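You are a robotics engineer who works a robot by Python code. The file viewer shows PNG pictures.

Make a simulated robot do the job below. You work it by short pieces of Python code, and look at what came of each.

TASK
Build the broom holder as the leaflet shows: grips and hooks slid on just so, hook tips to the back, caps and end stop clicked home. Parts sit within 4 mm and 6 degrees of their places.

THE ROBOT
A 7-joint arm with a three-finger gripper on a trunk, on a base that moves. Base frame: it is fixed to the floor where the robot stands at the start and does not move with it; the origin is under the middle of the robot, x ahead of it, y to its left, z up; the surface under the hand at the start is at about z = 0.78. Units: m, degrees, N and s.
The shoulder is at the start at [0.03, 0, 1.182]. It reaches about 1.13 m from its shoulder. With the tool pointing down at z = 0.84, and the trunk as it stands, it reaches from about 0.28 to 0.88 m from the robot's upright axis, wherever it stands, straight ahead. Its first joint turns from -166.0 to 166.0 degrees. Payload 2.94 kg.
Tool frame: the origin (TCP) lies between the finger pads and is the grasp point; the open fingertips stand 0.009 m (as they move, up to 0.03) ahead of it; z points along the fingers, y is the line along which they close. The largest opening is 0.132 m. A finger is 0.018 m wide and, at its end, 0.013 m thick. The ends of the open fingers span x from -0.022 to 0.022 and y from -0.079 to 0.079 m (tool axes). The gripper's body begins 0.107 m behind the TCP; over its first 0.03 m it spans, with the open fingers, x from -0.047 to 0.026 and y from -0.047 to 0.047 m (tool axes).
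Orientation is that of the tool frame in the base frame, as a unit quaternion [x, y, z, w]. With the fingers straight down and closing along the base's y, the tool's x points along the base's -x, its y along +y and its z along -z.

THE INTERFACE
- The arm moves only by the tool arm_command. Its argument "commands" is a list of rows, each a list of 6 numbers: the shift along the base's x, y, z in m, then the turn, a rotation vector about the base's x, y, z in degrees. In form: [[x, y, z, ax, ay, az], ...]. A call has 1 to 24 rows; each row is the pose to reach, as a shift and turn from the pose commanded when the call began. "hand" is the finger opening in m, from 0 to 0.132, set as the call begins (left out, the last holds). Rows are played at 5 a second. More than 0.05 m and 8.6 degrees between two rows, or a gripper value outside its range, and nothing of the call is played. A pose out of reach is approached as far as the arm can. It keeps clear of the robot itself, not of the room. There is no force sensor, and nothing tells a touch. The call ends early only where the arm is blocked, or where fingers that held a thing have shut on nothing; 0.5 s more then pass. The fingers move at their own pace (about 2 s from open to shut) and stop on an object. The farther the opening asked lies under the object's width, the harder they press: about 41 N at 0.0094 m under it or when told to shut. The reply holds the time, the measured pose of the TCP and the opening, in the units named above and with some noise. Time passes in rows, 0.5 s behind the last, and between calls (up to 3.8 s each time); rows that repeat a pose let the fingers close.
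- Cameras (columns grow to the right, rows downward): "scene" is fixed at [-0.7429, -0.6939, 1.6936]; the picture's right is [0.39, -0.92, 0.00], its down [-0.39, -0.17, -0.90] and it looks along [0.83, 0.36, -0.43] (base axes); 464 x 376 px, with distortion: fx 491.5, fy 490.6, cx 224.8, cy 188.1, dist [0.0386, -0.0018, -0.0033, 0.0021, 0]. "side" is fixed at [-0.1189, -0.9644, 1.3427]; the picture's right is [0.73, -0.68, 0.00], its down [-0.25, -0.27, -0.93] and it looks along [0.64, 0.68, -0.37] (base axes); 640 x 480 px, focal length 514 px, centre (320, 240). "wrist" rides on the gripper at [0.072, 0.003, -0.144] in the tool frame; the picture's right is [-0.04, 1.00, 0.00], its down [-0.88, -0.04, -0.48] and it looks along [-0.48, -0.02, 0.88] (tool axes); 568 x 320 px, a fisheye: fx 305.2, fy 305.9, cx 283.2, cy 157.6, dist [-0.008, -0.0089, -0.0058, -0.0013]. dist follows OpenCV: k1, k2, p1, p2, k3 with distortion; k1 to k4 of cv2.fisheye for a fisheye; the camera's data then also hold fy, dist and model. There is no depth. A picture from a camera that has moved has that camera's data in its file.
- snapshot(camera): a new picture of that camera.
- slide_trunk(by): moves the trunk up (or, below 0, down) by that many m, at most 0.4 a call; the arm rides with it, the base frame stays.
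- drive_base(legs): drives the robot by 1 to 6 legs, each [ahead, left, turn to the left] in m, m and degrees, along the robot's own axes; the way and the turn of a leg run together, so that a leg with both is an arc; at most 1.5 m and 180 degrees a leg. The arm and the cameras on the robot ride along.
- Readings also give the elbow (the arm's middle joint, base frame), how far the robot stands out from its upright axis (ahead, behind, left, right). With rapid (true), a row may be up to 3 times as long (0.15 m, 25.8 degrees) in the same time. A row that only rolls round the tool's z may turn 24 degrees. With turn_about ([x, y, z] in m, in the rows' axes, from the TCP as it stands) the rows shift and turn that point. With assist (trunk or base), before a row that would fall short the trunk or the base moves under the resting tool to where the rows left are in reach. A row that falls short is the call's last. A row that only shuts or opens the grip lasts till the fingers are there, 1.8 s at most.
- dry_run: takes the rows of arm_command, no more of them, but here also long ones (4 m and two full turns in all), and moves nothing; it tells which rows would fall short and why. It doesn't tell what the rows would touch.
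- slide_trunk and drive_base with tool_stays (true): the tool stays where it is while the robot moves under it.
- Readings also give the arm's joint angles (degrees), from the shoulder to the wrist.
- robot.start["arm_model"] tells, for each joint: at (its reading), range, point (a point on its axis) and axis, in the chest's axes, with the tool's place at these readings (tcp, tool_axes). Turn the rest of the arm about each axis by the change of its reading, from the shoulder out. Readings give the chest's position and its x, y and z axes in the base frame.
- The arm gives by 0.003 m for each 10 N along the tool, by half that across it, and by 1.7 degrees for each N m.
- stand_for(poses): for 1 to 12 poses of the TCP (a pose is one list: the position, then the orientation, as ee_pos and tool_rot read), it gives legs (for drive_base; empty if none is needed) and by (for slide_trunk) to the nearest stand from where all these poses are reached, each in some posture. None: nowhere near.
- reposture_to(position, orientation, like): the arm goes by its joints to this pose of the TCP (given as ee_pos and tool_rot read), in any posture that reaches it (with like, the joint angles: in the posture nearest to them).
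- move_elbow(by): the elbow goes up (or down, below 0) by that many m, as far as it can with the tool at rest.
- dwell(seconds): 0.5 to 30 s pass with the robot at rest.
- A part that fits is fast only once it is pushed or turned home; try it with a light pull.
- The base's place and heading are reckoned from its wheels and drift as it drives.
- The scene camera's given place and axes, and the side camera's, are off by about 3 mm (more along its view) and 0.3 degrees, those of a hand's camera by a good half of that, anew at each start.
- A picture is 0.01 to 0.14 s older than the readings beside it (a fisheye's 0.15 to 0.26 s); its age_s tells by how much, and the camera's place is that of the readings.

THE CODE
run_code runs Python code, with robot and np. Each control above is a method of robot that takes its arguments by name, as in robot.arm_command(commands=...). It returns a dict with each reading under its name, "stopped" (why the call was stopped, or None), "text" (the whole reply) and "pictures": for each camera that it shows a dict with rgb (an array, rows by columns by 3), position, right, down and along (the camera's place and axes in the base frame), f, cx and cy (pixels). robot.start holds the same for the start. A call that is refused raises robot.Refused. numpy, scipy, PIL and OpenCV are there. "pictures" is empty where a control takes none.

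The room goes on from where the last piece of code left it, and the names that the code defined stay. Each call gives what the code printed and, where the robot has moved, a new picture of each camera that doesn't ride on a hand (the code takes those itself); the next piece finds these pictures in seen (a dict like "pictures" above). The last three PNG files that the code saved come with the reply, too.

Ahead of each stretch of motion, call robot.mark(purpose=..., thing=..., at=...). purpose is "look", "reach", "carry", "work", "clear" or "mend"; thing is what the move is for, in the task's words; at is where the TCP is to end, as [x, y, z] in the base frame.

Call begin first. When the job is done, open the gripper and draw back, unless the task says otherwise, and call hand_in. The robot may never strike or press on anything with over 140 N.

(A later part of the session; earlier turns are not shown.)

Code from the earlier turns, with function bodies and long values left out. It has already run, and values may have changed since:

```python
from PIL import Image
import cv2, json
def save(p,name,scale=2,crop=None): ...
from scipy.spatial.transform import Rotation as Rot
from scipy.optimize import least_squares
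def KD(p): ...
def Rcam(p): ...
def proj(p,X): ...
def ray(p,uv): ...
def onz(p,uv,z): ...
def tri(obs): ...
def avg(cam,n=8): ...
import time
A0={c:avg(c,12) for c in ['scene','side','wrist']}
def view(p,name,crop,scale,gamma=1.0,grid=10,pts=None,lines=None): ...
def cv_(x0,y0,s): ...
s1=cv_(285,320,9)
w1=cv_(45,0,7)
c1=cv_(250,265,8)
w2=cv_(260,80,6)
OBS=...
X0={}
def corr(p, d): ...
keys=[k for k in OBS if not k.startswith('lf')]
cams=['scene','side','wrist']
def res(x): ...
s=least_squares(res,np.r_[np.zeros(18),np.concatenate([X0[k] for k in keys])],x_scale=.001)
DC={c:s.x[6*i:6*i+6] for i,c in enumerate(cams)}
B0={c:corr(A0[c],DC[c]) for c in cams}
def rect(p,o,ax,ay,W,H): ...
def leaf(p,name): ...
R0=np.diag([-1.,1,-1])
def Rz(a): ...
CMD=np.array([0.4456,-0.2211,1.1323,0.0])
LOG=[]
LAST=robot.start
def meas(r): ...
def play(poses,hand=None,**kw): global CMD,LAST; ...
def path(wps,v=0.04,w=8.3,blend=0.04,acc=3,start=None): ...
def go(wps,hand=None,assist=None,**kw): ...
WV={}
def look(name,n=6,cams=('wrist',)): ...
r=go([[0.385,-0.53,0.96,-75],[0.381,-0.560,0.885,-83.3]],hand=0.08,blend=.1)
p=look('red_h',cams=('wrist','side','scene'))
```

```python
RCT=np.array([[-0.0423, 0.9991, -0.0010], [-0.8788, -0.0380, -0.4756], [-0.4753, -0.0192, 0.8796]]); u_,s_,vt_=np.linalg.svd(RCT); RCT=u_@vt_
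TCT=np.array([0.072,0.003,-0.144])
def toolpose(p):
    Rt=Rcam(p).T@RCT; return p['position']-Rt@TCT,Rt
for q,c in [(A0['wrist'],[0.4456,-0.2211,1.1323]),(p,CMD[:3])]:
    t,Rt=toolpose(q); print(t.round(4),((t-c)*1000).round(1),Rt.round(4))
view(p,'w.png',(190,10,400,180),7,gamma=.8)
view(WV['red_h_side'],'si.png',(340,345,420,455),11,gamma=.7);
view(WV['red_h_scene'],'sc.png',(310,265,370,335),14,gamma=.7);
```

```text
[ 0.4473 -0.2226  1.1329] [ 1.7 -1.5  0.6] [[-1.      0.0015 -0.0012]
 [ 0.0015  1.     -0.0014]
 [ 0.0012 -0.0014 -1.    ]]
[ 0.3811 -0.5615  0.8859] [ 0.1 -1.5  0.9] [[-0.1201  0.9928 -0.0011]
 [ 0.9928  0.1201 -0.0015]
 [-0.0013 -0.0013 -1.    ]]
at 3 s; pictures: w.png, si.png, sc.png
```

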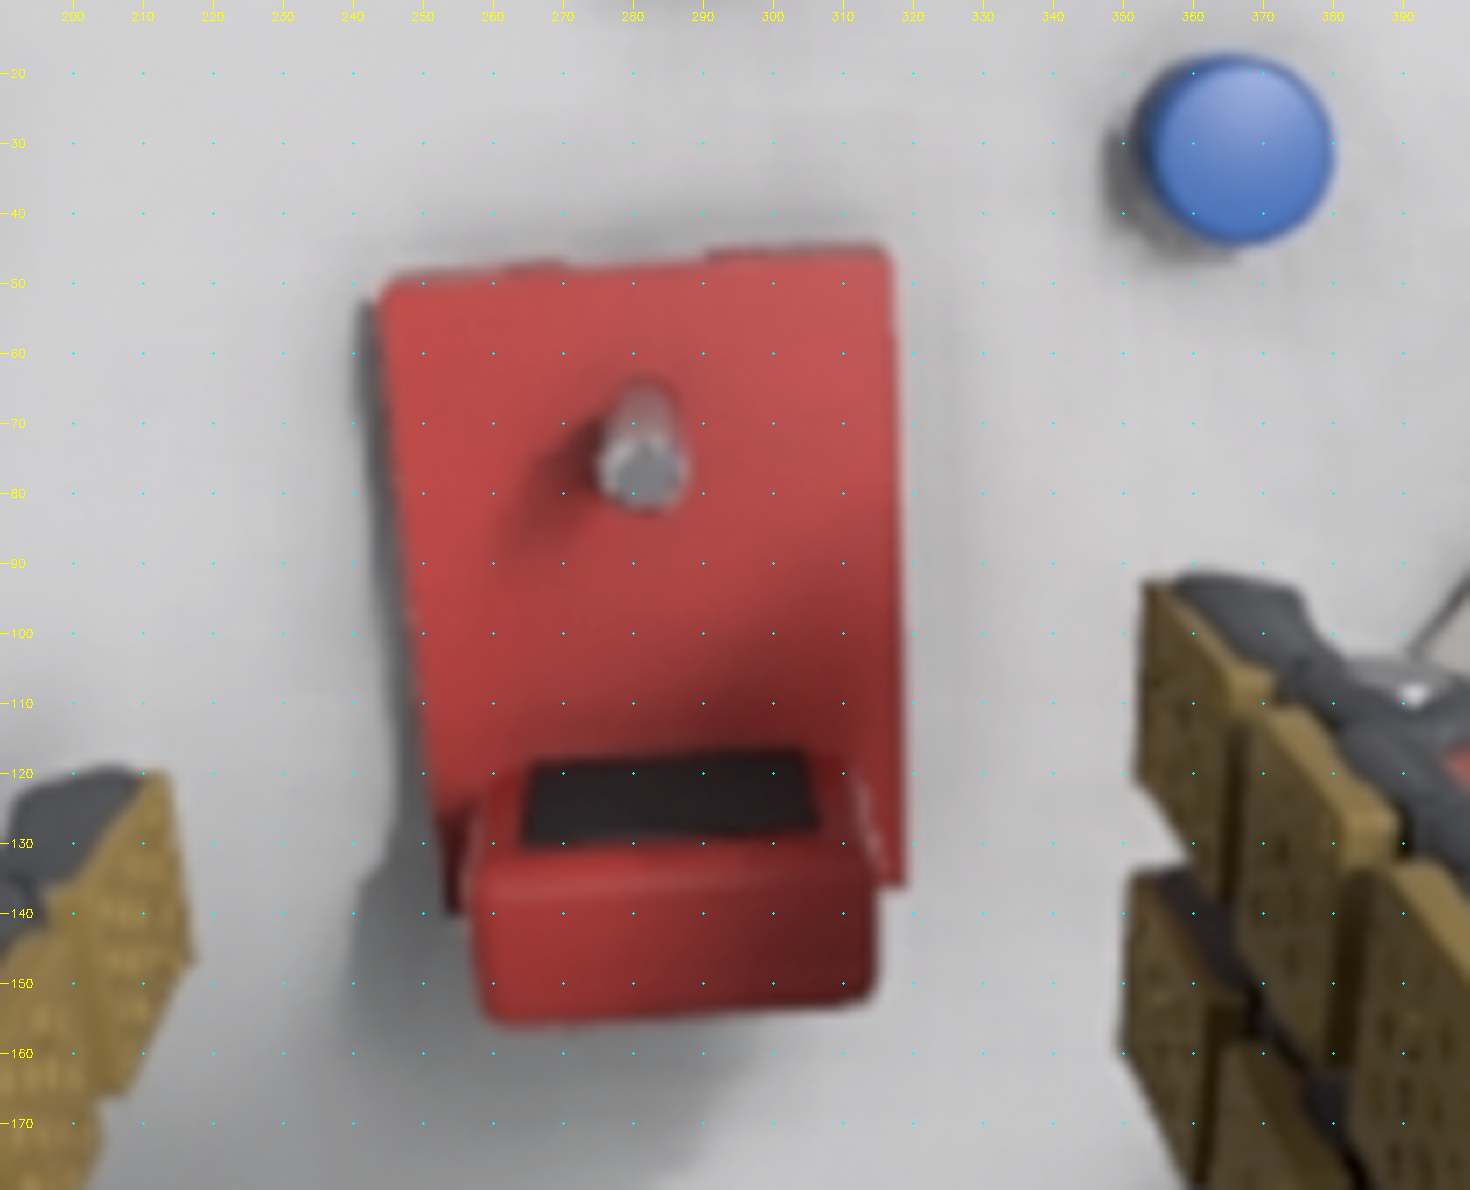

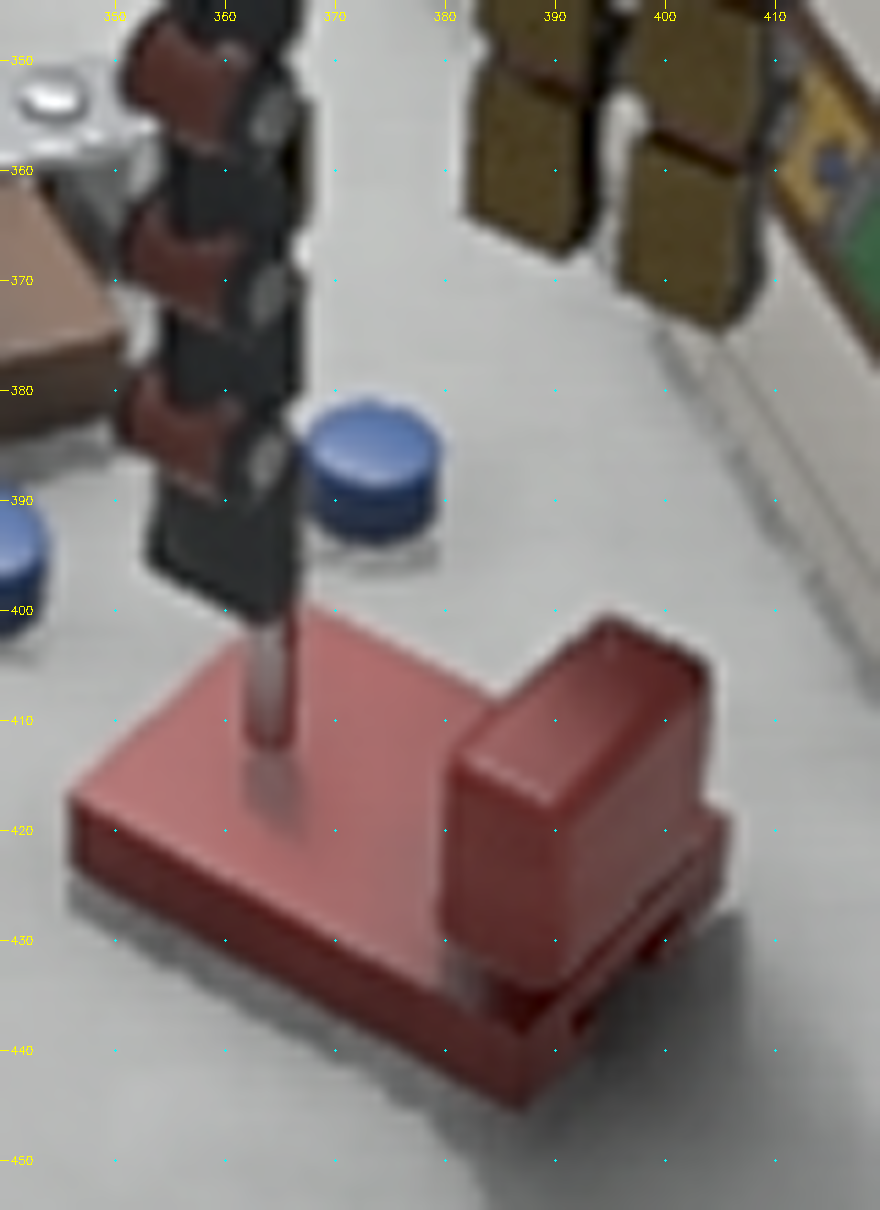

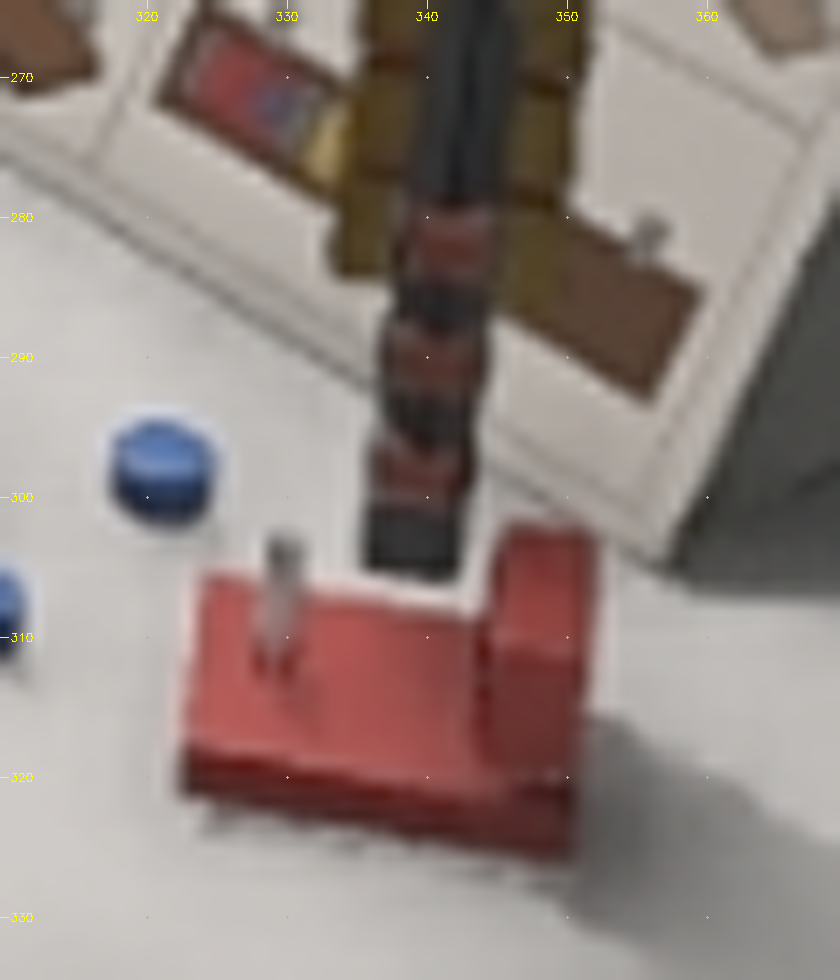

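```python
V={'scene':A0['scene'],'side':A0['side'],'wrist':A0['wrist']}
for c in V: V[c]['cam']=c
V['wrist']['gap']=0.1321
V['red_h']=WV['red_h']
w4=cv_(190,10,7); s4=cv_(340,345,11); c4=cv_(310,265,14)
OBS['rpin']['red_h']=w4(644,474); OBS['cap2']['red_h']=w4(1241,150)
OBS['r_c1']['red_h']=w4(377,283); OBS['r_c2']['red_h']=w4(892,254)
OBS['r_c3']=dict(red_h=w4(447,914),side=s1(922,1065))
OBS['r_c4']=dict(red_h=w4(909,888),side=s1(1094,890),wrist=w1(243,423))
OBS['r_b1']=dict(side=s1(551,935),scene=c1(582,452))
OBS['r_b3']=dict(side=s1(921,1135),scene=c1(808,493))
OBS['r_b2']=dict(wrist=w1(480,321))
OBS['bd_nf_b']=dict(side=s1(163,664),scene=c1(307,380))
OBS['bd_nb_b']=dict(side=s1(597,562),scene=c1(457,271))
OBS['roll3']['red_h']=cv_(0,0,2.5)(920,539)
# finger corners: (view used for the picture, view giving the tool pose, x, side, uv)
FO=[('red_h','red_h',.022,1,w4(1142,579)),('red_h','red_h',.004,1,w4(1132,779)),('red_h','red_h',-.004,1,w4(1127,871)),('red_h','red_h',-.022,1,w4(1117,1050)),
    ('red_h','red_h',.009,-1,w4(168,771)),('red_h','red_h',-.009,-1,w4(198,963)),
    ('side','red_h',.022,1,s4(464,213)),('side','red_h',.004,1,s4(560,261)),('side','red_h',-.004,1,s4(618,289)),('side','red_h',-.022,1,s4(720,337)),
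    ('scene','red_h',.022,1,c4(332,274)),
    ('wrist','wrist',.022,1,w2(880,138)),('wrist','wrist',.004,1,w2(860,320)),('wrist','wrist',-.004,1,w2(847,398)),('wrist','wrist',-.022,1,w2(822,566))]
SAMEZ=[['bd_nf','bd_nb','bd_ff','bd_fb'],['cap1','cap2','cap3'],['rpin','gpin'],['r_c1','r_c2','r_c3','r_c4','g_c1','g_c2'],['roll1','roll3'],['stop_a','stop_b'],['rail_a','rail_b'],['tab_c','r_b1','r_b2','r_b3','bd_nf_b','bd_nb_b']]
SAMEXY=[('r_b1','r_c1'),('r_b2','r_c2'),('r_b3','r_c3'),('bd_nf','bd_nf_b'),('bd_nb','bd_nb_b')]
DV={}; TIP={}
def cam(v,own=True):
    q=corr(V[v],DC[V[v]['cam']])
    return corr(q,DV[v]) if own and v in DV else q
def BA(show=None,sv=(.0003,.04)):
    keys=[k for k in OBS if not k.startswith('lf')]
    for k in keys:
        if k not in X0:
            v,uv=list(OBS[k].items())[0]; X0[k]=onz(cam(v),uv,.8)[0]
    used=set(v for k in keys for v in OBS[k])|set(f[1] for f in FO)
    wv=[v for v in V if V[v]['cam']=='wrist' and v in used]; fv=sorted(set(f[1] for f in FO))
    idx={k:i for i,k in enumerate(keys)}
    byv={v:([idx[k] for k in keys if v in OBS[k]],np.array([OBS[k][v] for k in keys if v in OBS[k]])) for v in V}
    n1=18+6*len(wv); n2=n1+2*len(fv)
    TP={v:toolpose(V[v]) for v in fv}
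    def res(x):
        dc={c:x[6*i:6*i+6] for i,c in enumerate(cams)}
        C={v:corr(V[v],dc[V[v]['cam']]) for v in V if v in used}; C0=dict(C)
        r=[]
        for i,v in enumerate(wv):
            d=x[18+6*i:24+6*i]; C[v]=corr(C[v],d); r+=[d[:3]/sv[0],d[3:]/np.radians(sv[1])]
        X=x[n2:].reshape(-1,3)
        for v,(ii,uv) in byv.items():
            if len(ii): r.append(((proj(C[v],X[ii])-uv)/(.4 if V[v]['cam']=='wrist' else .3)).ravel())
        for v,tv,fx,sd,uv in FO:
            j=fv.index(tv); t,Rt=TP[tv]
            r.append((proj(C0[v],t+Rt@[fx,sd*(V[tv]['gap']/2+x[n1+2*j+1]),x[n1+2*j]])[0]-uv)/.7)
        for j in range(len(fv)): r.append([x[n1+2*j+1]/.001])
        for g in SAMEZ:
            z=X[[idx[k] for k in g],2]; r.append((z-z.mean())/.0002)
        for a,b in SAMEXY: r.append((X[idx[a],:2]-X[idx[b],:2])/.0002)
        for i,s in enumerate([1,1,.55]):
            r+=[x[6*i:6*i+3]/(np.array([.003,.003,.005])*s),x[6*i+3:6*i+6]/(np.radians(.3)*s)]
        return np.concatenate(r)
    x0=np.r_[np.concatenate([DC[c] for c in cams]),np.concatenate([DV.get(v,np.zeros(6)) for v in wv]),np.tile([.02,0],len(fv)),np.concatenate([X0[k] for k in keys])]
    s=least_squares(res,x0,x_scale=.001,loss='soft_l1',f_scale=1.5,max_nfev=25)
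    sd=np.sqrt(np.diag(np.linalg.pinv(s.jac.T@s.jac)))
    for i,c in enumerate(cams):
        DC[c]=s.x[6*i:6*i+6]; print(c,(DC[c][:3]*1000).round(2),np.degrees(DC[c][3:]).round(2),'sd',(sd[6*i:6*i+3]*1000).round(1),np.degrees(sd[6*i+3:6*i+6]).round(2))
    for i,v in enumerate(wv): DV[v]=s.x[18+6*i:24+6*i]; print(' ',v,(DV[v][:3]*1000).round(2),np.degrees(DV[v][3:]).round(2))
    for j,v in enumerate(fv): print('tip',v,V[v]['gap'],s.x[n1+2*j:n1+2*j+2].round(4))
    print('rms',np.sqrt(np.mean(s.fun**2)))
    for k in keys:
        X0[k]=s.x[n2:].reshape(-1,3)[idx[k]]
        if show is None or k in show: print(k,X0[k].round(4),(sd[n2:].reshape(-1,3)[idx[k]]*1000).round(1),{v:(proj(cam(v),X0[k])[0]-uv).round(1).tolist() for v,uv in OBS[k].items()})
t=time.time(); BA(); print(time.time()-t)
```

```text
scene [-0.19 -2.15 -2.02] [-0.01  0.39  0.1 ] sd [2.6 2.8 2.6] [0.11 0.1  0.11]
side [ 1.16 -1.13  2.18] [ 0.06  0.04 -0.04] sd [1.7 2.1 2. ] [0.09 0.11 0.12]
wrist [-0.19  0.63  2.32] [0.08 0.02 0.19] sd [0.4 1.1 1.9] [0.11 0.1  0.09]
  wrist [ 0.01 -0.08 -0.05] [0.01 0.   0.01]
  red_h [ 0.   -0.03  0.12] [-0. -0. -0.]
tip red_h 0.0804 [0.0221 0.0001]
tip wrist 0.1321 [ 0.0035 -0.0001]
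rms 0.6158759030064129
bd_nf [ 0.3475 -0.4282  0.8001] [0.6 0.6 2.3] {'side': [0.1, 0.0], 'wrist': [-0.2, 0.1], 'scene': [-0.4, -0.1]}
bd_nb [ 0.4288 -0.4622  0.8002] [0.6 0.5 2.3] {'side': [0.2, 0.3], 'wrist': [0.3, 0.0], 'scene': [-0.1, -0.2]}
bd_ff [ 0.5246 -0.0134  0.8001] [1.1 1.2 2.3] {'side': [-0.1, 0.0], 'wrist': [-0.2, 0.0], 'scene': [-0.1, -0.3]}
bd_fb [ 0.6053 -0.0469  0.8001] [1.2 1.2 2.3] {'side': [0.1, -0.3], 'wrist': [-0.1, -0.2]}
stud [ 0.4338 -0.3377  0.8088] [0.7 0.6 2.3] {'side': [0.1, 0.0], 'wrist': [0.2, -0.2], 'scene': [0.1, -0.1]}
cap1 [ 0.3818 -0.4762  0.7947] [0.6 0.6 2.3] {'side': [0.0, 0.2], 'wrist': [0.2, -0.0], 'scene': [0.0, -0.2]}
cap2 [ 0.441  -0.5027  0.7946] [0.5 0.5 2.3] {'side': [-0.0, -0.1], 'wrist': [-0.2, -0.3], 'scene': [0.2, 0.0], 'red_h': [0.1, -0.1]}
cap3 [ 0.4123 -0.1859  0.7947] [0.8 0.8 2.3] {'side': [-0.1, 0.0], 'wrist': [-0.1, 0.1], 'scene': [-0.1, -0.0]}
rpin [ 0.3784 -0.538   0.8294] [0.4 0.4 2.3] {'side': [0.1, 0.2], 'wrist': [-0.6, -0.3], 'scene': [0.4, -0.6], 'red_h': [0.0, -0.4]}
r_c1 [ 0.3487 -0.5266  0.797 ] [0.4 0.4 2.3] {'side': [-0.2, -0.3], 'wrist': [-0.4, 0.1], 'scene': [0.0, 0.1], 'red_h': [0.2, 0.5]}
r_c2 [ 0.4034 -0.5193  0.797 ] [0.5 0.5 2.3] {'side': [-1.2, -0.5], 'wrist': [0.1, 0.3], 'scene': [0.2, -0.2], 'red_h': [-0.2, 0.3]}
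roll1 [ 0.6258 -0.1748  0.8077] [1.1 0.9 2.4] {'side': [0.0, 0.0], 'wrist': [0.1, 0.0], 'scene': [-0.0, 0.1]}
roll3 [ 0.47   -0.6663  0.8076] [0.7 0.6 2.4] {'side': [0.1, -0.2], 'wrist': [0.3, -0.3], 'scene': [0.3, -0.1], 'red_h': [-0.1, -0.1]}
purple [ 0.6864 -0.2054  0.8026] [1.5 1.  2.7] {'side': [-0.2, 0.2], 'wrist': [-0.2, 0.3], 'scene': [-0.1, -0.2]}
gpin [ 0.7215 -0.1439  0.8294] [1.4 1.1 2.3] {'side': [0.1, -0.1], 'wrist': [0.1, -0.1], 'scene': [0.1, 0.2]}
g_c1 [ 0.7119 -0.1144  0.7971] [1.4 1.1 2.3] {'side': [-0.3, -0.0], 'wrist': [-0.2, 0.3], 'scene': [0.0, 0.0]}
g_c2 [ 0.698  -0.1661  0.7971] [1.3 1.2 2.3] {'side': [0.3, 0.3], 'wrist': [0.7, -0.0], 'scene': [0.0, 0.5]}
clampscrew [ 0.4592 -0.416   0.8065] [0.7 0.6 2.3] {'side': [0.0, 0.0], 'wrist': [0.1, -0.1], 'scene': [0.1, -0.1]}
stop_a [ 0.5282 -0.046   0.8168] [1.1 1.1 2.4] {'side': [-0.2, 0.1], 'wrist': [-0.0, 0.2], 'scene': [0.1, 0.0]}
stop_b [ 0.5796 -0.0662  0.8168] [1.2 1.1 2.4] {'side': [0.1, -0.1], 'wrist': [0.1, -0.1], 'scene': [0.1, 0.1]}
rail_a [ 0.5403 -0.051   0.81  ] [1.1 1.1 2.4] {'side': [-0.1, -0.2], 'wrist': [-0.0, 0.1], 'scene': [0.1, 0.3]}
rail_b [ 0.5667 -0.0625  0.81  ] [1.2 1.2 2.4] {'side': [0.2, 0.1], 'wrist': [-0.1, -0.1], 'scene': [-0.5, -0.2]}
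tab_c [0.4796 0.0488 0.7846] [1.2 1.3 2.3] {'side': [0.1, -0.0], 'wrist': [0.3, -0.2], 'scene': [0.3, -0.1]}
r_c3 [ 0.3593 -0.6008  0.7972] [0.5 0.5 2.3] {'red_h': [0.1, -0.1], 'side': [0.2, 0.8]}
r_c4 [ 0.4139 -0.5933  0.7971] [0.5 0.5 2.3] {'red_h': [-0.1, -0.1], 'side': [0.2, -0.0], 'wrist': [0.1, -0.1]}
r_b1 [ 0.3487 -0.5267  0.7846] [0.5 0.5 2.3] {'side': [-0.3, -0.4], 'scene': [-0.0, 0.3]}
r_b3 [ 0.3593 -0.6009  0.7846] [0.5 0.5 2.3] {'side': [-0.1, -0.2], 'scene': [-0.2, 0.0]}
r_b2 [ 0.4034 -0.5193  0.7846] [0.5 0.5 2.3] {'wrist': [-0.0, 0.2]}
bd_nf_b [ 0.3475 -0.4282  0.7847] [0.6 0.6 2.3] {'side': [0.2, 0.1], 'scene': [-0.5, 0.3]}
bd_nb_b [ 0.4289 -0.4622  0.7847] [0.6 0.6 2.3] {'side': [0.1, 0.0], 'scene': [-0.2, 0.3]}
2.362196683883667
at 3 s; pictures: none, as the robot has not moved
```

```python
robot.mark(purpose='reach',thing='red grip',at=[0.381,-0.560,0.815])
r=go([0.3810,-0.5590,0.8143,-82.2],v=0.025)
p=look('red_d',cams=('wrist','side','scene'))
def tp(p):
    t,Rt=toolpose(p); R=Rt@R0.T
    print('TCP(cam)',t.round(4),'-cmd',((t-p['cmd'][:3])*1000).round(1),'-ee',((t-p['ee'])*1000).round(1),'yaw',np.degrees(np.arctan2(R[1,0],R[0,0])).round(2),'tilt',np.degrees(Rt[:2,2]).round(2)); return t,Rt
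tp(p)
view(p,'w.png',(170,30,410,270),5,gamma=.8)
view(WV['red_d_side'],'si.png',(335,370,420,455),12,gamma=.7);
```

```text
t 5.3 cmd [  0.381   -0.559    0.8143 -82.2   ] err mm [-0.4  1.1  1.1] yaw -0.1 tilt [-0.08 -0.09] gap 0.0804 J [57.9, 40.9, 28.4, 73.4, -0.2, 37.0, 24.5] stop None
cam in tool [  71.2     3.18 -143.1 ] [[-0.0446, 0.999, 0.0001], [-0.8787, -0.0392, -0.4758], [-0.4753, -0.0213, 0.8796]]
TCP(cam) [ 0.3806 -0.5587  0.8145] -cmd [-0.4  0.3  0.2] -ee [-0.  -0.8 -0.9] yaw -82.42 tilt [-0.14 -0.1 ]
at 5 s; pictures: scene, side, w.png, si.png
```

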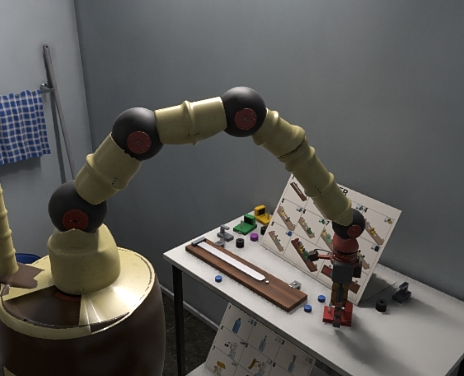

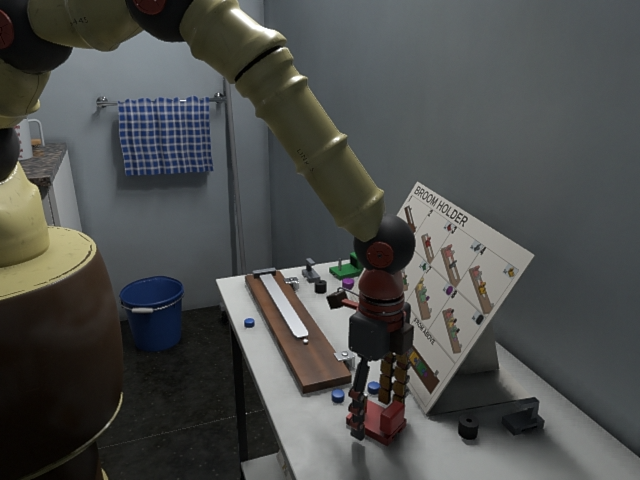

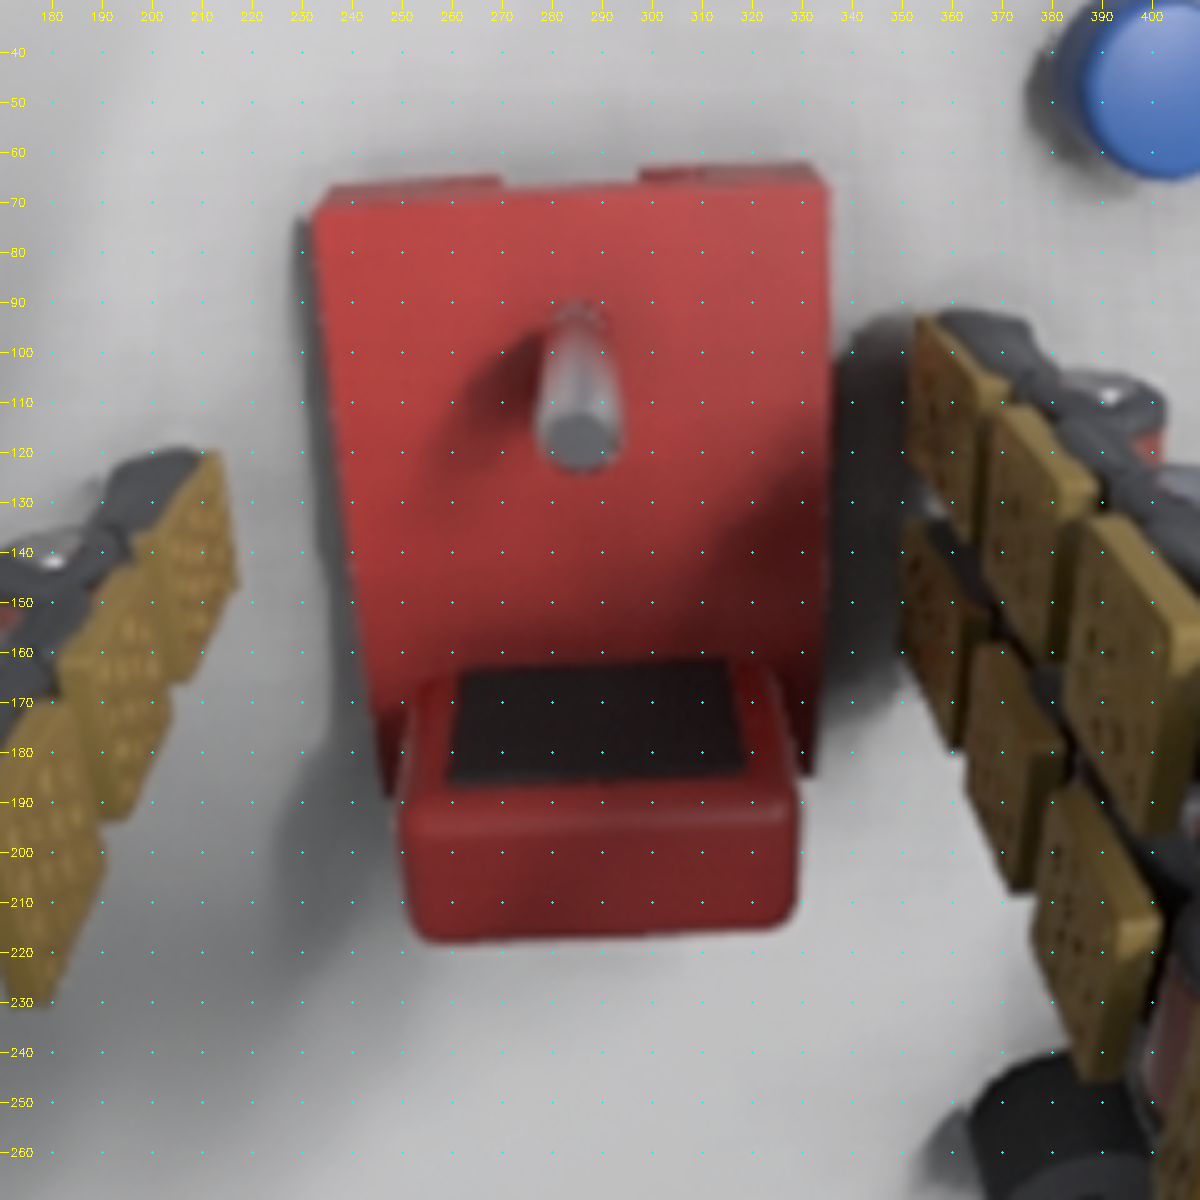

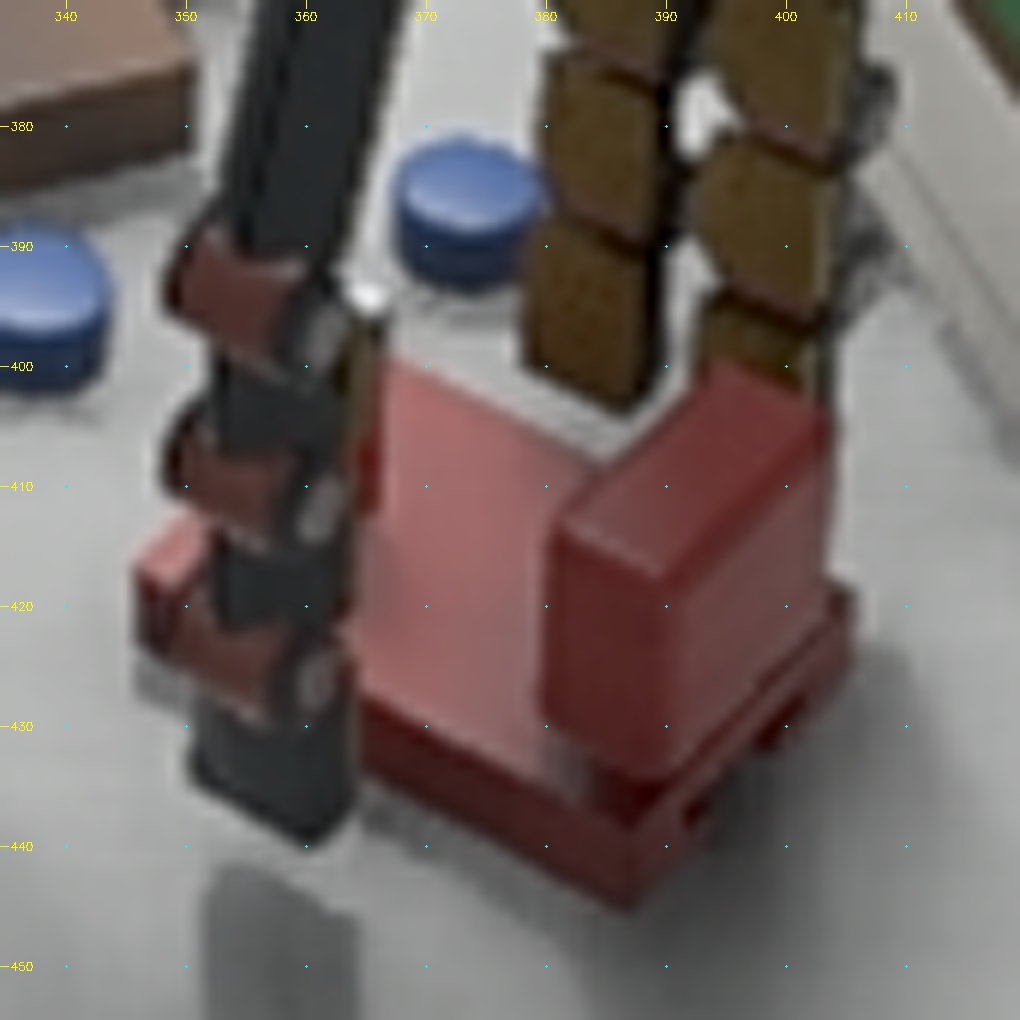

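```python
OFF=np.array([0.0002,-0.0003,0.0005])
def fuse(p):
    if 'raw' not in p: p['raw']={k:np.array(p[k]) for k in ['position','right','down','along']}
    t,Rt=toolpose(p['raw']); Rq=Rot.from_quat(p['q']).as_matrix()
    Rm=Rot.from_matrix([Rt,Rq]).mean(weights=[.6,.4]).as_matrix()
    tm=(t+p['ee']+1.5*(p['cmd'][:3]+OFF))/3.5
    p['position']=tm+Rm@TCT; p['right'],p['down'],p['along']=RCT@Rm.T
    return p
V['wrist'].update(cmd=np.array([0.4456,-0.2211,1.1323,0.0]),ee=np.array(robot.start['ee_pos']),q=np.array(robot.start['tool_rot']))
V['red_d']=WV['red_d']
for v in ['wrist','red_h','red_d']: fuse(V[v])
w5=cv_(170,30,5); s5=cv_(335,370,12)
OBS['rpin']['red_d']=w5(580,440); OBS['r_c1']['red_d']=w5(312,209); OBS['r_c2']['red_d']=w5(829,184)
OBS['r_c3']['red_d']=w5(383,799); OBS['r_c4']['red_d']=w5(817,776)
OBS['r_b1']['red_d']=w5(329,186); OBS['r_b2']['red_d']=w5(812,163)
OBS['r_c1']['red_h']=w4(377,290); OBS['r_c2']['red_h']=w4(892,262)
FO+=[('red_d','red_d',f[2],f[3],f[4]) for f in FO[:6]]+[('side','red_d',.022,1,s5(521,367)),('side','red_d',.004,1,s5(622,416))]
BA(show=['rpin','r_c1','r_c2','r_c3','r_c4','r_b1','r_b2','bd_nf','stud'],sv=(.0004,.06))
print([np.linalg.norm(X0[a]-X0[b]).round(4) for a,b in [('r_c1','r_c2'),('r_c3','r_c4'),('r_c1','r_c3'),('r_c2','r_c4')]])
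t,Rt=toolpose(V['red_d']); print(((np.array([X0[k] for k in ['r_c1','r_c2','r_c3','r_c4','r_b1','rpin']])-t)@Rt*1000).round(1))
```

```text
scene [-0.09 -1.79 -2.84] [-0.02  0.33  0.05] sd [2.6 2.7 2.6] [0.1  0.09 0.11]
side [ 1.43 -0.82  2.15] [ 0.05 -0.02 -0.1 ] sd [1.7 2.1 2. ] [0.09 0.1  0.12]
wrist [-0.38  0.12  3.11] [-0.02  0.08  0.14] sd [0.4 1.1 1.9] [0.11 0.1  0.09]
  wrist [-0.02  0.04 -0.04] [-0.01  0.   -0.01]
  red_h [ 0.32 -0.43 -0.1 ] [0.04 0.02 0.01]
  red_d [-1.04  0.19  0.44] [-0.02 -0.03 -0.  ]
tip red_d 0.0804 [0.0225 0.    ]
tip red_h 0.0804 [0.0225 0.    ]
tip wrist 0.1321 [ 0.004  -0.0002]
rms 0.6365972834045223
bd_nf [ 0.3477 -0.4273  0.7988] [0.6 0.6 2.3] {'side': [0.1, -0.0], 'wrist': [-0.2, 0.1], 'scene': [-0.4, -0.1]}
stud [ 0.4338 -0.3366  0.8076] [0.8 0.6 2.3] {'side': [0.1, 0.0], 'wrist': [0.2, -0.2], 'scene': [0.1, -0.1]}
rpin [ 0.3788 -0.5373  0.8284] [0.4 0.4 2.3] {'side': [0.2, 0.1], 'wrist': [-0.8, -0.2], 'scene': [0.4, -0.6], 'red_h': [0.0, 0.2], 'red_d': [-0.0, -0.6]}
r_c1 [ 0.3492 -0.5259  0.7956] [0.5 0.4 2.3] {'side': [-0.1, -0.3], 'wrist': [-0.5, 0.1], 'scene': [0.1, 0.1], 'red_h': [0.3, -0.1], 'red_d': [-0.1, 0.1]}
r_c2 [ 0.404  -0.5184  0.7956] [0.5 0.4 2.3] {'side': [-1.1, -0.5], 'wrist': [0.1, 0.4], 'scene': [0.2, -0.2], 'red_h': [-0.0, -0.6], 'red_d': [-0.1, 0.4]}
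r_c3 [ 0.3597 -0.6002  0.7959] [0.5 0.5 2.3] {'red_h': [0.0, 0.2], 'side': [0.2, 0.9], 'red_d': [0.1, -0.3]}
r_c4 [ 0.4145 -0.5923  0.7957] [0.5 0.4 2.3] {'red_h': [-0.1, -0.2], 'side': [0.1, -0.0], 'wrist': [0.1, -0.1], 'red_d': [0.0, 0.1]}
r_b1 [ 0.3492 -0.5259  0.7832] [0.5 0.4 2.3] {'side': [-0.3, -0.4], 'scene': [-0.0, 0.3], 'red_d': [-0.0, 0.2]}
r_b2 [ 0.404  -0.5183  0.7833] [0.5 0.4 2.3] {'wrist': [0.0, 0.3], 'red_d': [-0.1, 0.2]}
[np.float64(0.0553), np.float64(0.0553), np.float64(0.0751), np.float64(0.0747)]
[[ 36.8 -27.   19.3]
 [ 37.   28.3  19.2]
 [-38.3 -26.4  19.1]
 [-37.7  28.9  19.2]
 [ 36.8 -26.9  31.7]
 [ 21.5   0.8 -13.6]]
at 5 s; pictures: none, as the robot has not moved
```

```python
q=CMD+[0.0006,0.0001,-0.0008,0.15]
r=play([q]*4,hand=0.046)
p=look('red_g',cams=('wrist','side')); tp(p); fuse(p)
view(p,'w.png',(170,30,410,270),5,gamma=.8)
view(WV['red_g_side'],'si.png',(335,370,420,455),12,gamma=.7);
```

```text
t 6.2 cmd [  0.3816  -0.5589   0.8135 -82.05  ] err mm [-0.8 -1.3  1.2] yaw -0.25 tilt [-0.16 -0.01] gap 0.0557 J [57.9, 41.2, 28.3, 73.1, -0.2, 37.1, 24.6] stop None
cam in tool [  73.56    2.78 -143.19] [[-0.0445, 0.999, 0.0003], [-0.8781, -0.039, -0.4769], [-0.4765, -0.0215, 0.8789]]
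TCP(cam) [ 0.38   -0.5589  0.814 ] -cmd [-1.6 -0.   0.5] -ee [-0.8  1.3 -0.7] yaw -82.42 tilt [-0.23 -0.1 ]
at 6 s; pictures: scene, side, w.png, si.png
```

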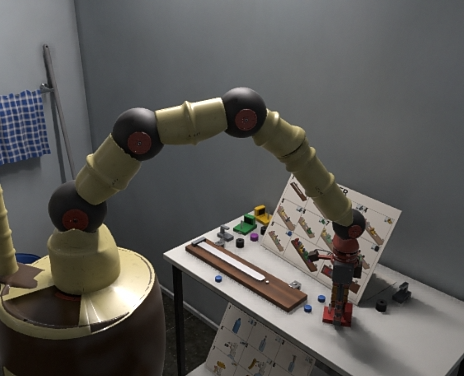

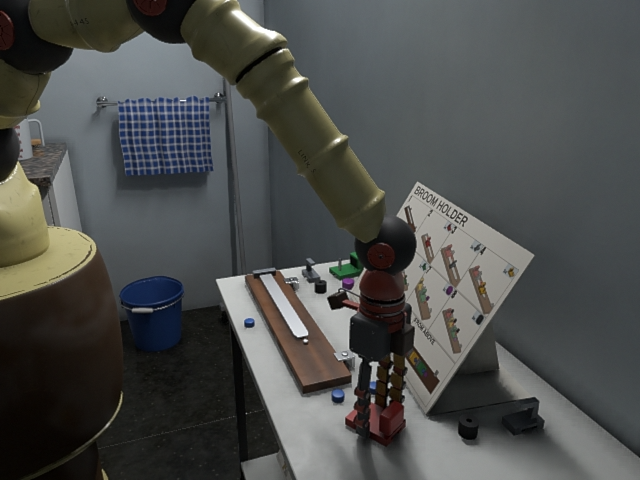

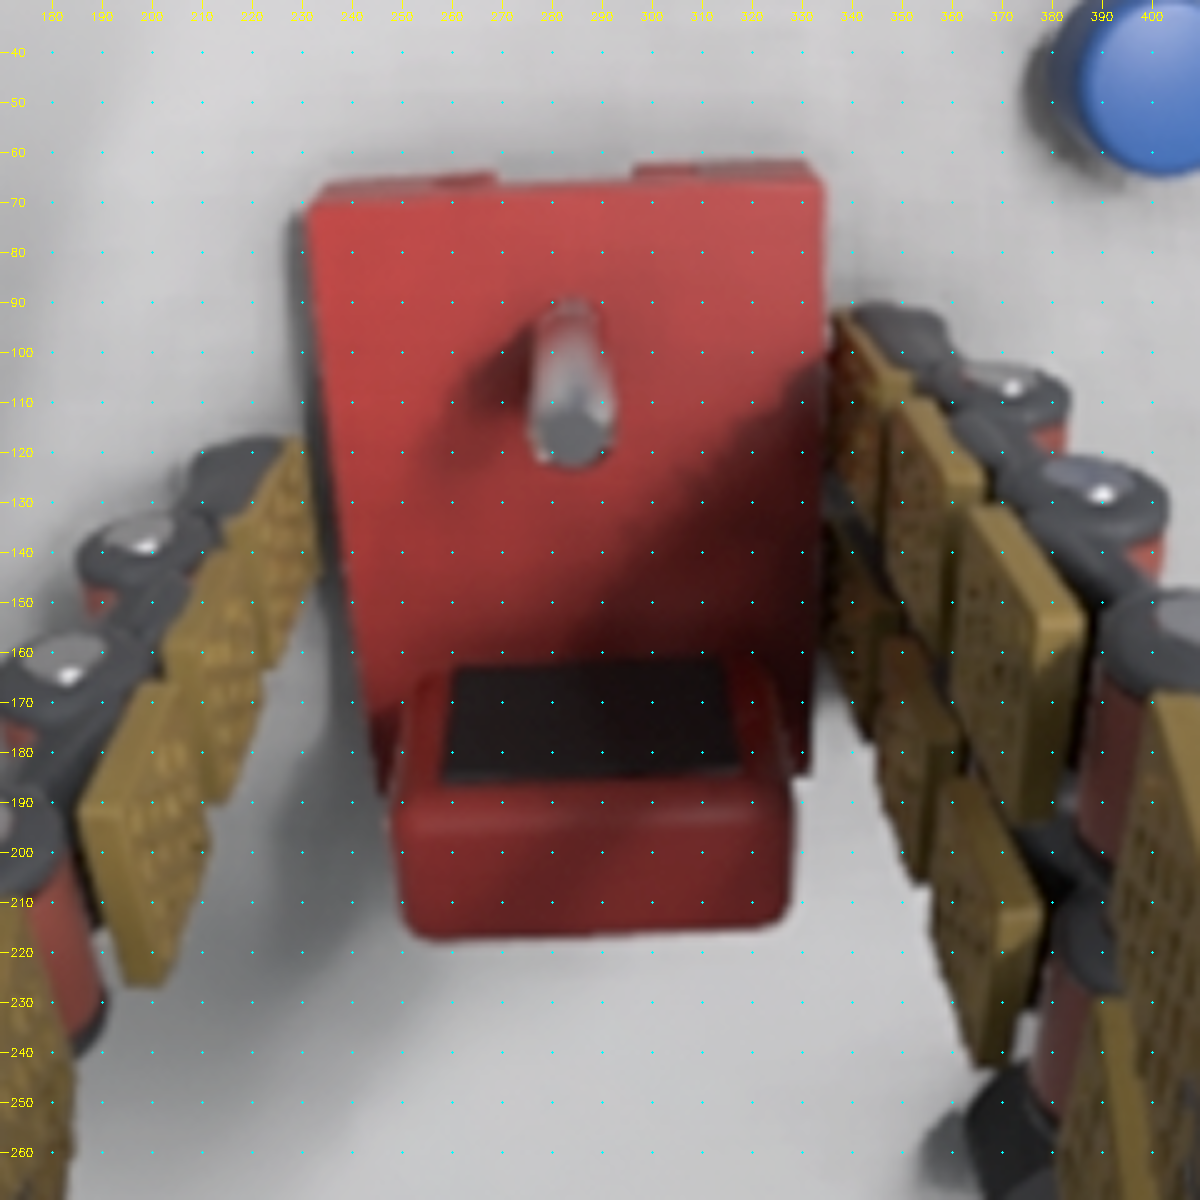

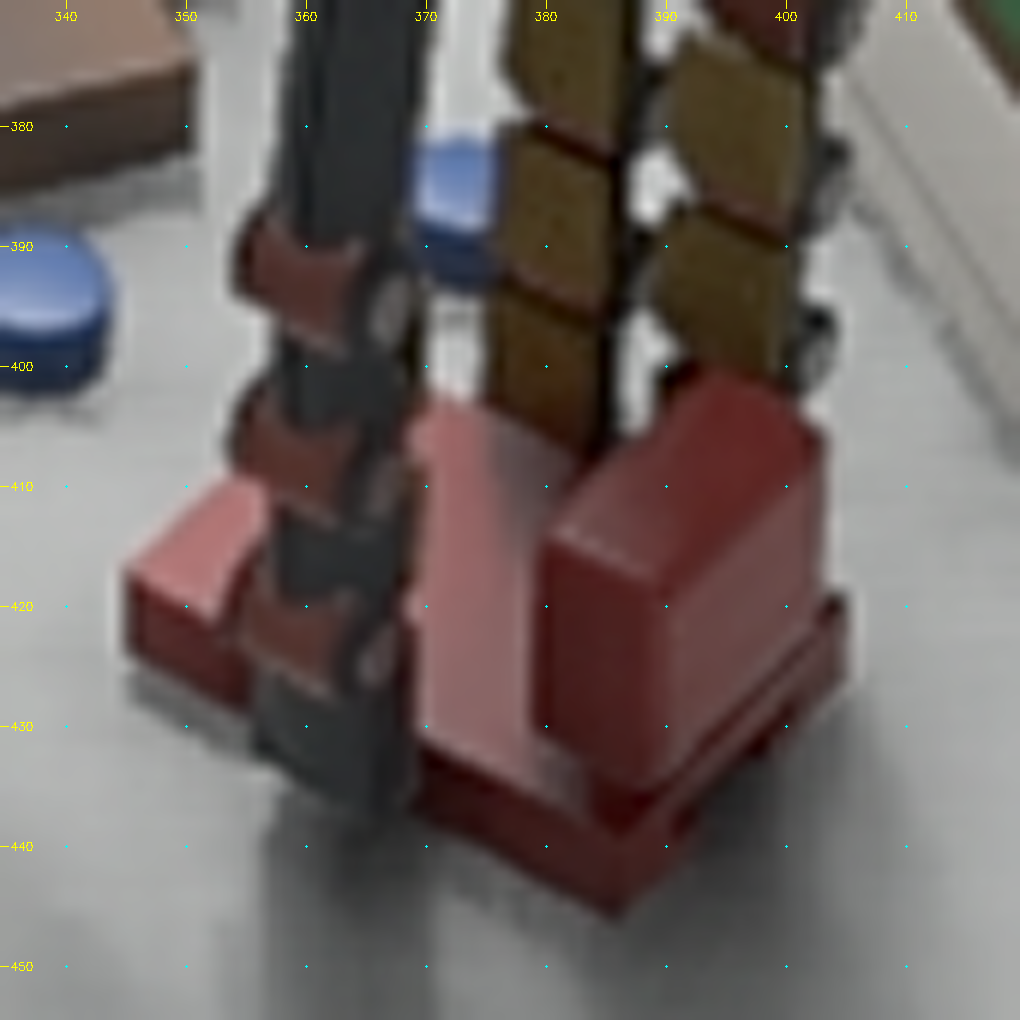

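```python
p=look('red_g'); tp(p); fuse(p)
view(p,'w0.png',(170,30,410,270),4,gamma=.8)
BN=(X0['bd_nf']+X0['bd_nb'])/2; BF=(X0['bd_ff']+X0['bd_fb'])/2
U=(BF-BN)*[1,1,0]; print(np.linalg.norm(U)); U/=np.linalg.norm(U); Vv=np.array([U[1],-U[0],0]); YAW=np.degrees(np.arctan2(U[1],U[0])); print(BN,YAW)
def B(u,v=0,z=0): return BN+u*U+v*Vv+[0,0,z]
def toB(X): return (np.atleast_2d(X)-BN)@np.array([U,Vv,[0,0,1]]).T
for k in ['stud','rail_a','rail_b','stop_a','stop_b','clampscrew','bd_nf','bd_fb']: print(k,(toB(X0[k])*1000).round(1))
print((toB(onz(cam('wrist'),[w1(1221,331),w1(1194,415),w1(1285,326),w1(1243,455)],X0['rail_a'][2]))*1000).round(1))
for a,b in [(w1(808,416),s1(482,368)),(w1(903,437),s1(438,298))]:
    X,f=tri([(cam('wrist'),a),(cam('side'),b)]); print('clamp',(toB(X)*1000).round(1),f.round(1))
e=B(0.085)
robot.mark(purpose='carry',thing='red grip',at=[e[0],e[1],0.83])
r=go([[CMD[0],CMD[1],0.86,-78],[e[0],e[1],0.862,YAW]],blend=0.025)
```

```text
cam in tool [  73.56    2.78 -143.19] [[-0.0445, 0.999, 0.0003], [-0.8781, -0.039, -0.4769], [-0.4765, -0.0215, 0.8789]]
TCP(cam) [ 0.38   -0.5589  0.814 ] -cmd [-1.6 -0.   0.5] -ee [-0.8  1.3 -0.7] yaw -82.42 tilt [-0.23 -0.1 ]
0.4515260325282643
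[ 0.38843205 -0.44425138  0.79885957] 67.02353630264128
stud [[116.8  -0.3   8.8]]
rail_a [[422.6 -14.6   9.9]]
rail_b [[422.4  14.3   9.9]]
stop_a [[422.5 -27.7  16.6]]
stop_b [[424.   27.6  16.6]]
clampscrew [[54.6 53.9  6.4]]
bd_nf [[ -0.3 -44.1  -0. ]]
bd_fb [[ 4.519e+02  4.380e+01 -1.000e-01]]
[[132.5 -10.1   9.9]
 [132.3   9.9   9.9]
 [145.8 -15.4   9.9]
 [145.6  15.3   9.9]]
clamp [[41.7 37.3  3.9]] [ 0.2 -0.4  0.4 -0.2]
clamp [[66.2 36.4  4.5]] [-0.1  0.1 -0.2  0.1]
t 10.9 cmd [ 0.4216 -0.366   0.862  67.0235] err mm [-0.7 -0.   3.7] yaw -0.12 tilt [-0.1  -0.06] gap 0.0557 J [43.2, 21.8, 35.4, 93.5, 0.0, 29.0, -110.1] stop None
at 11 s; pictures: scene, side, w0.png
```

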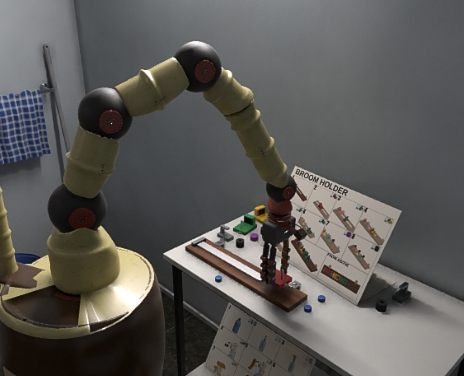

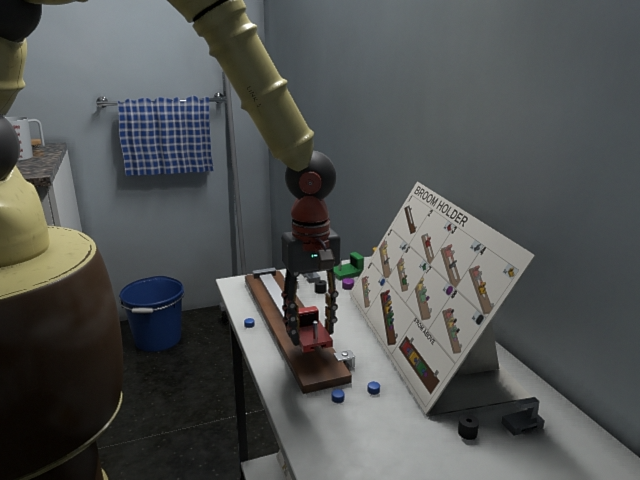

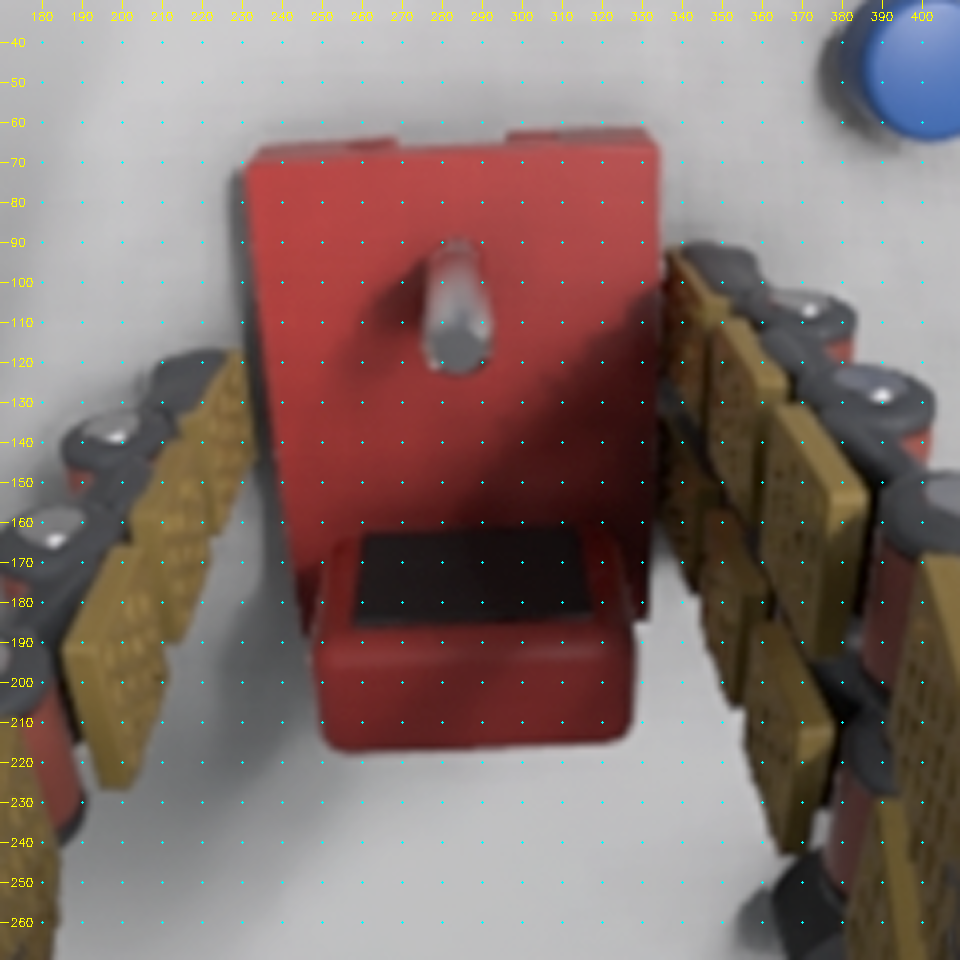

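```python
p=look('red_e',cams=('wrist','side')); tp(p); fuse(p)
view(p,'w.png',(110,0,470,320),4,gamma=.8)
view(WV['red_e_side'],'si.png',(260,280,380,400),9,gamma=.7);
```

```text
cam in tool [  71.38    1.78 -142.48] [[-0.0419, 0.9991, 0.0018], [-0.8781, -0.036, -0.4771], [-0.4767, -0.0216, 0.8788]]
TCP(cam) [ 0.4227 -0.3659  0.8643] -cmd [1.1 0.1 2.3] -ee [ 1.8  0.1 -1.4] yaw 66.93 tilt [ 0.09 -0.05]
at 11 s; pictures: w.png, si.png
```

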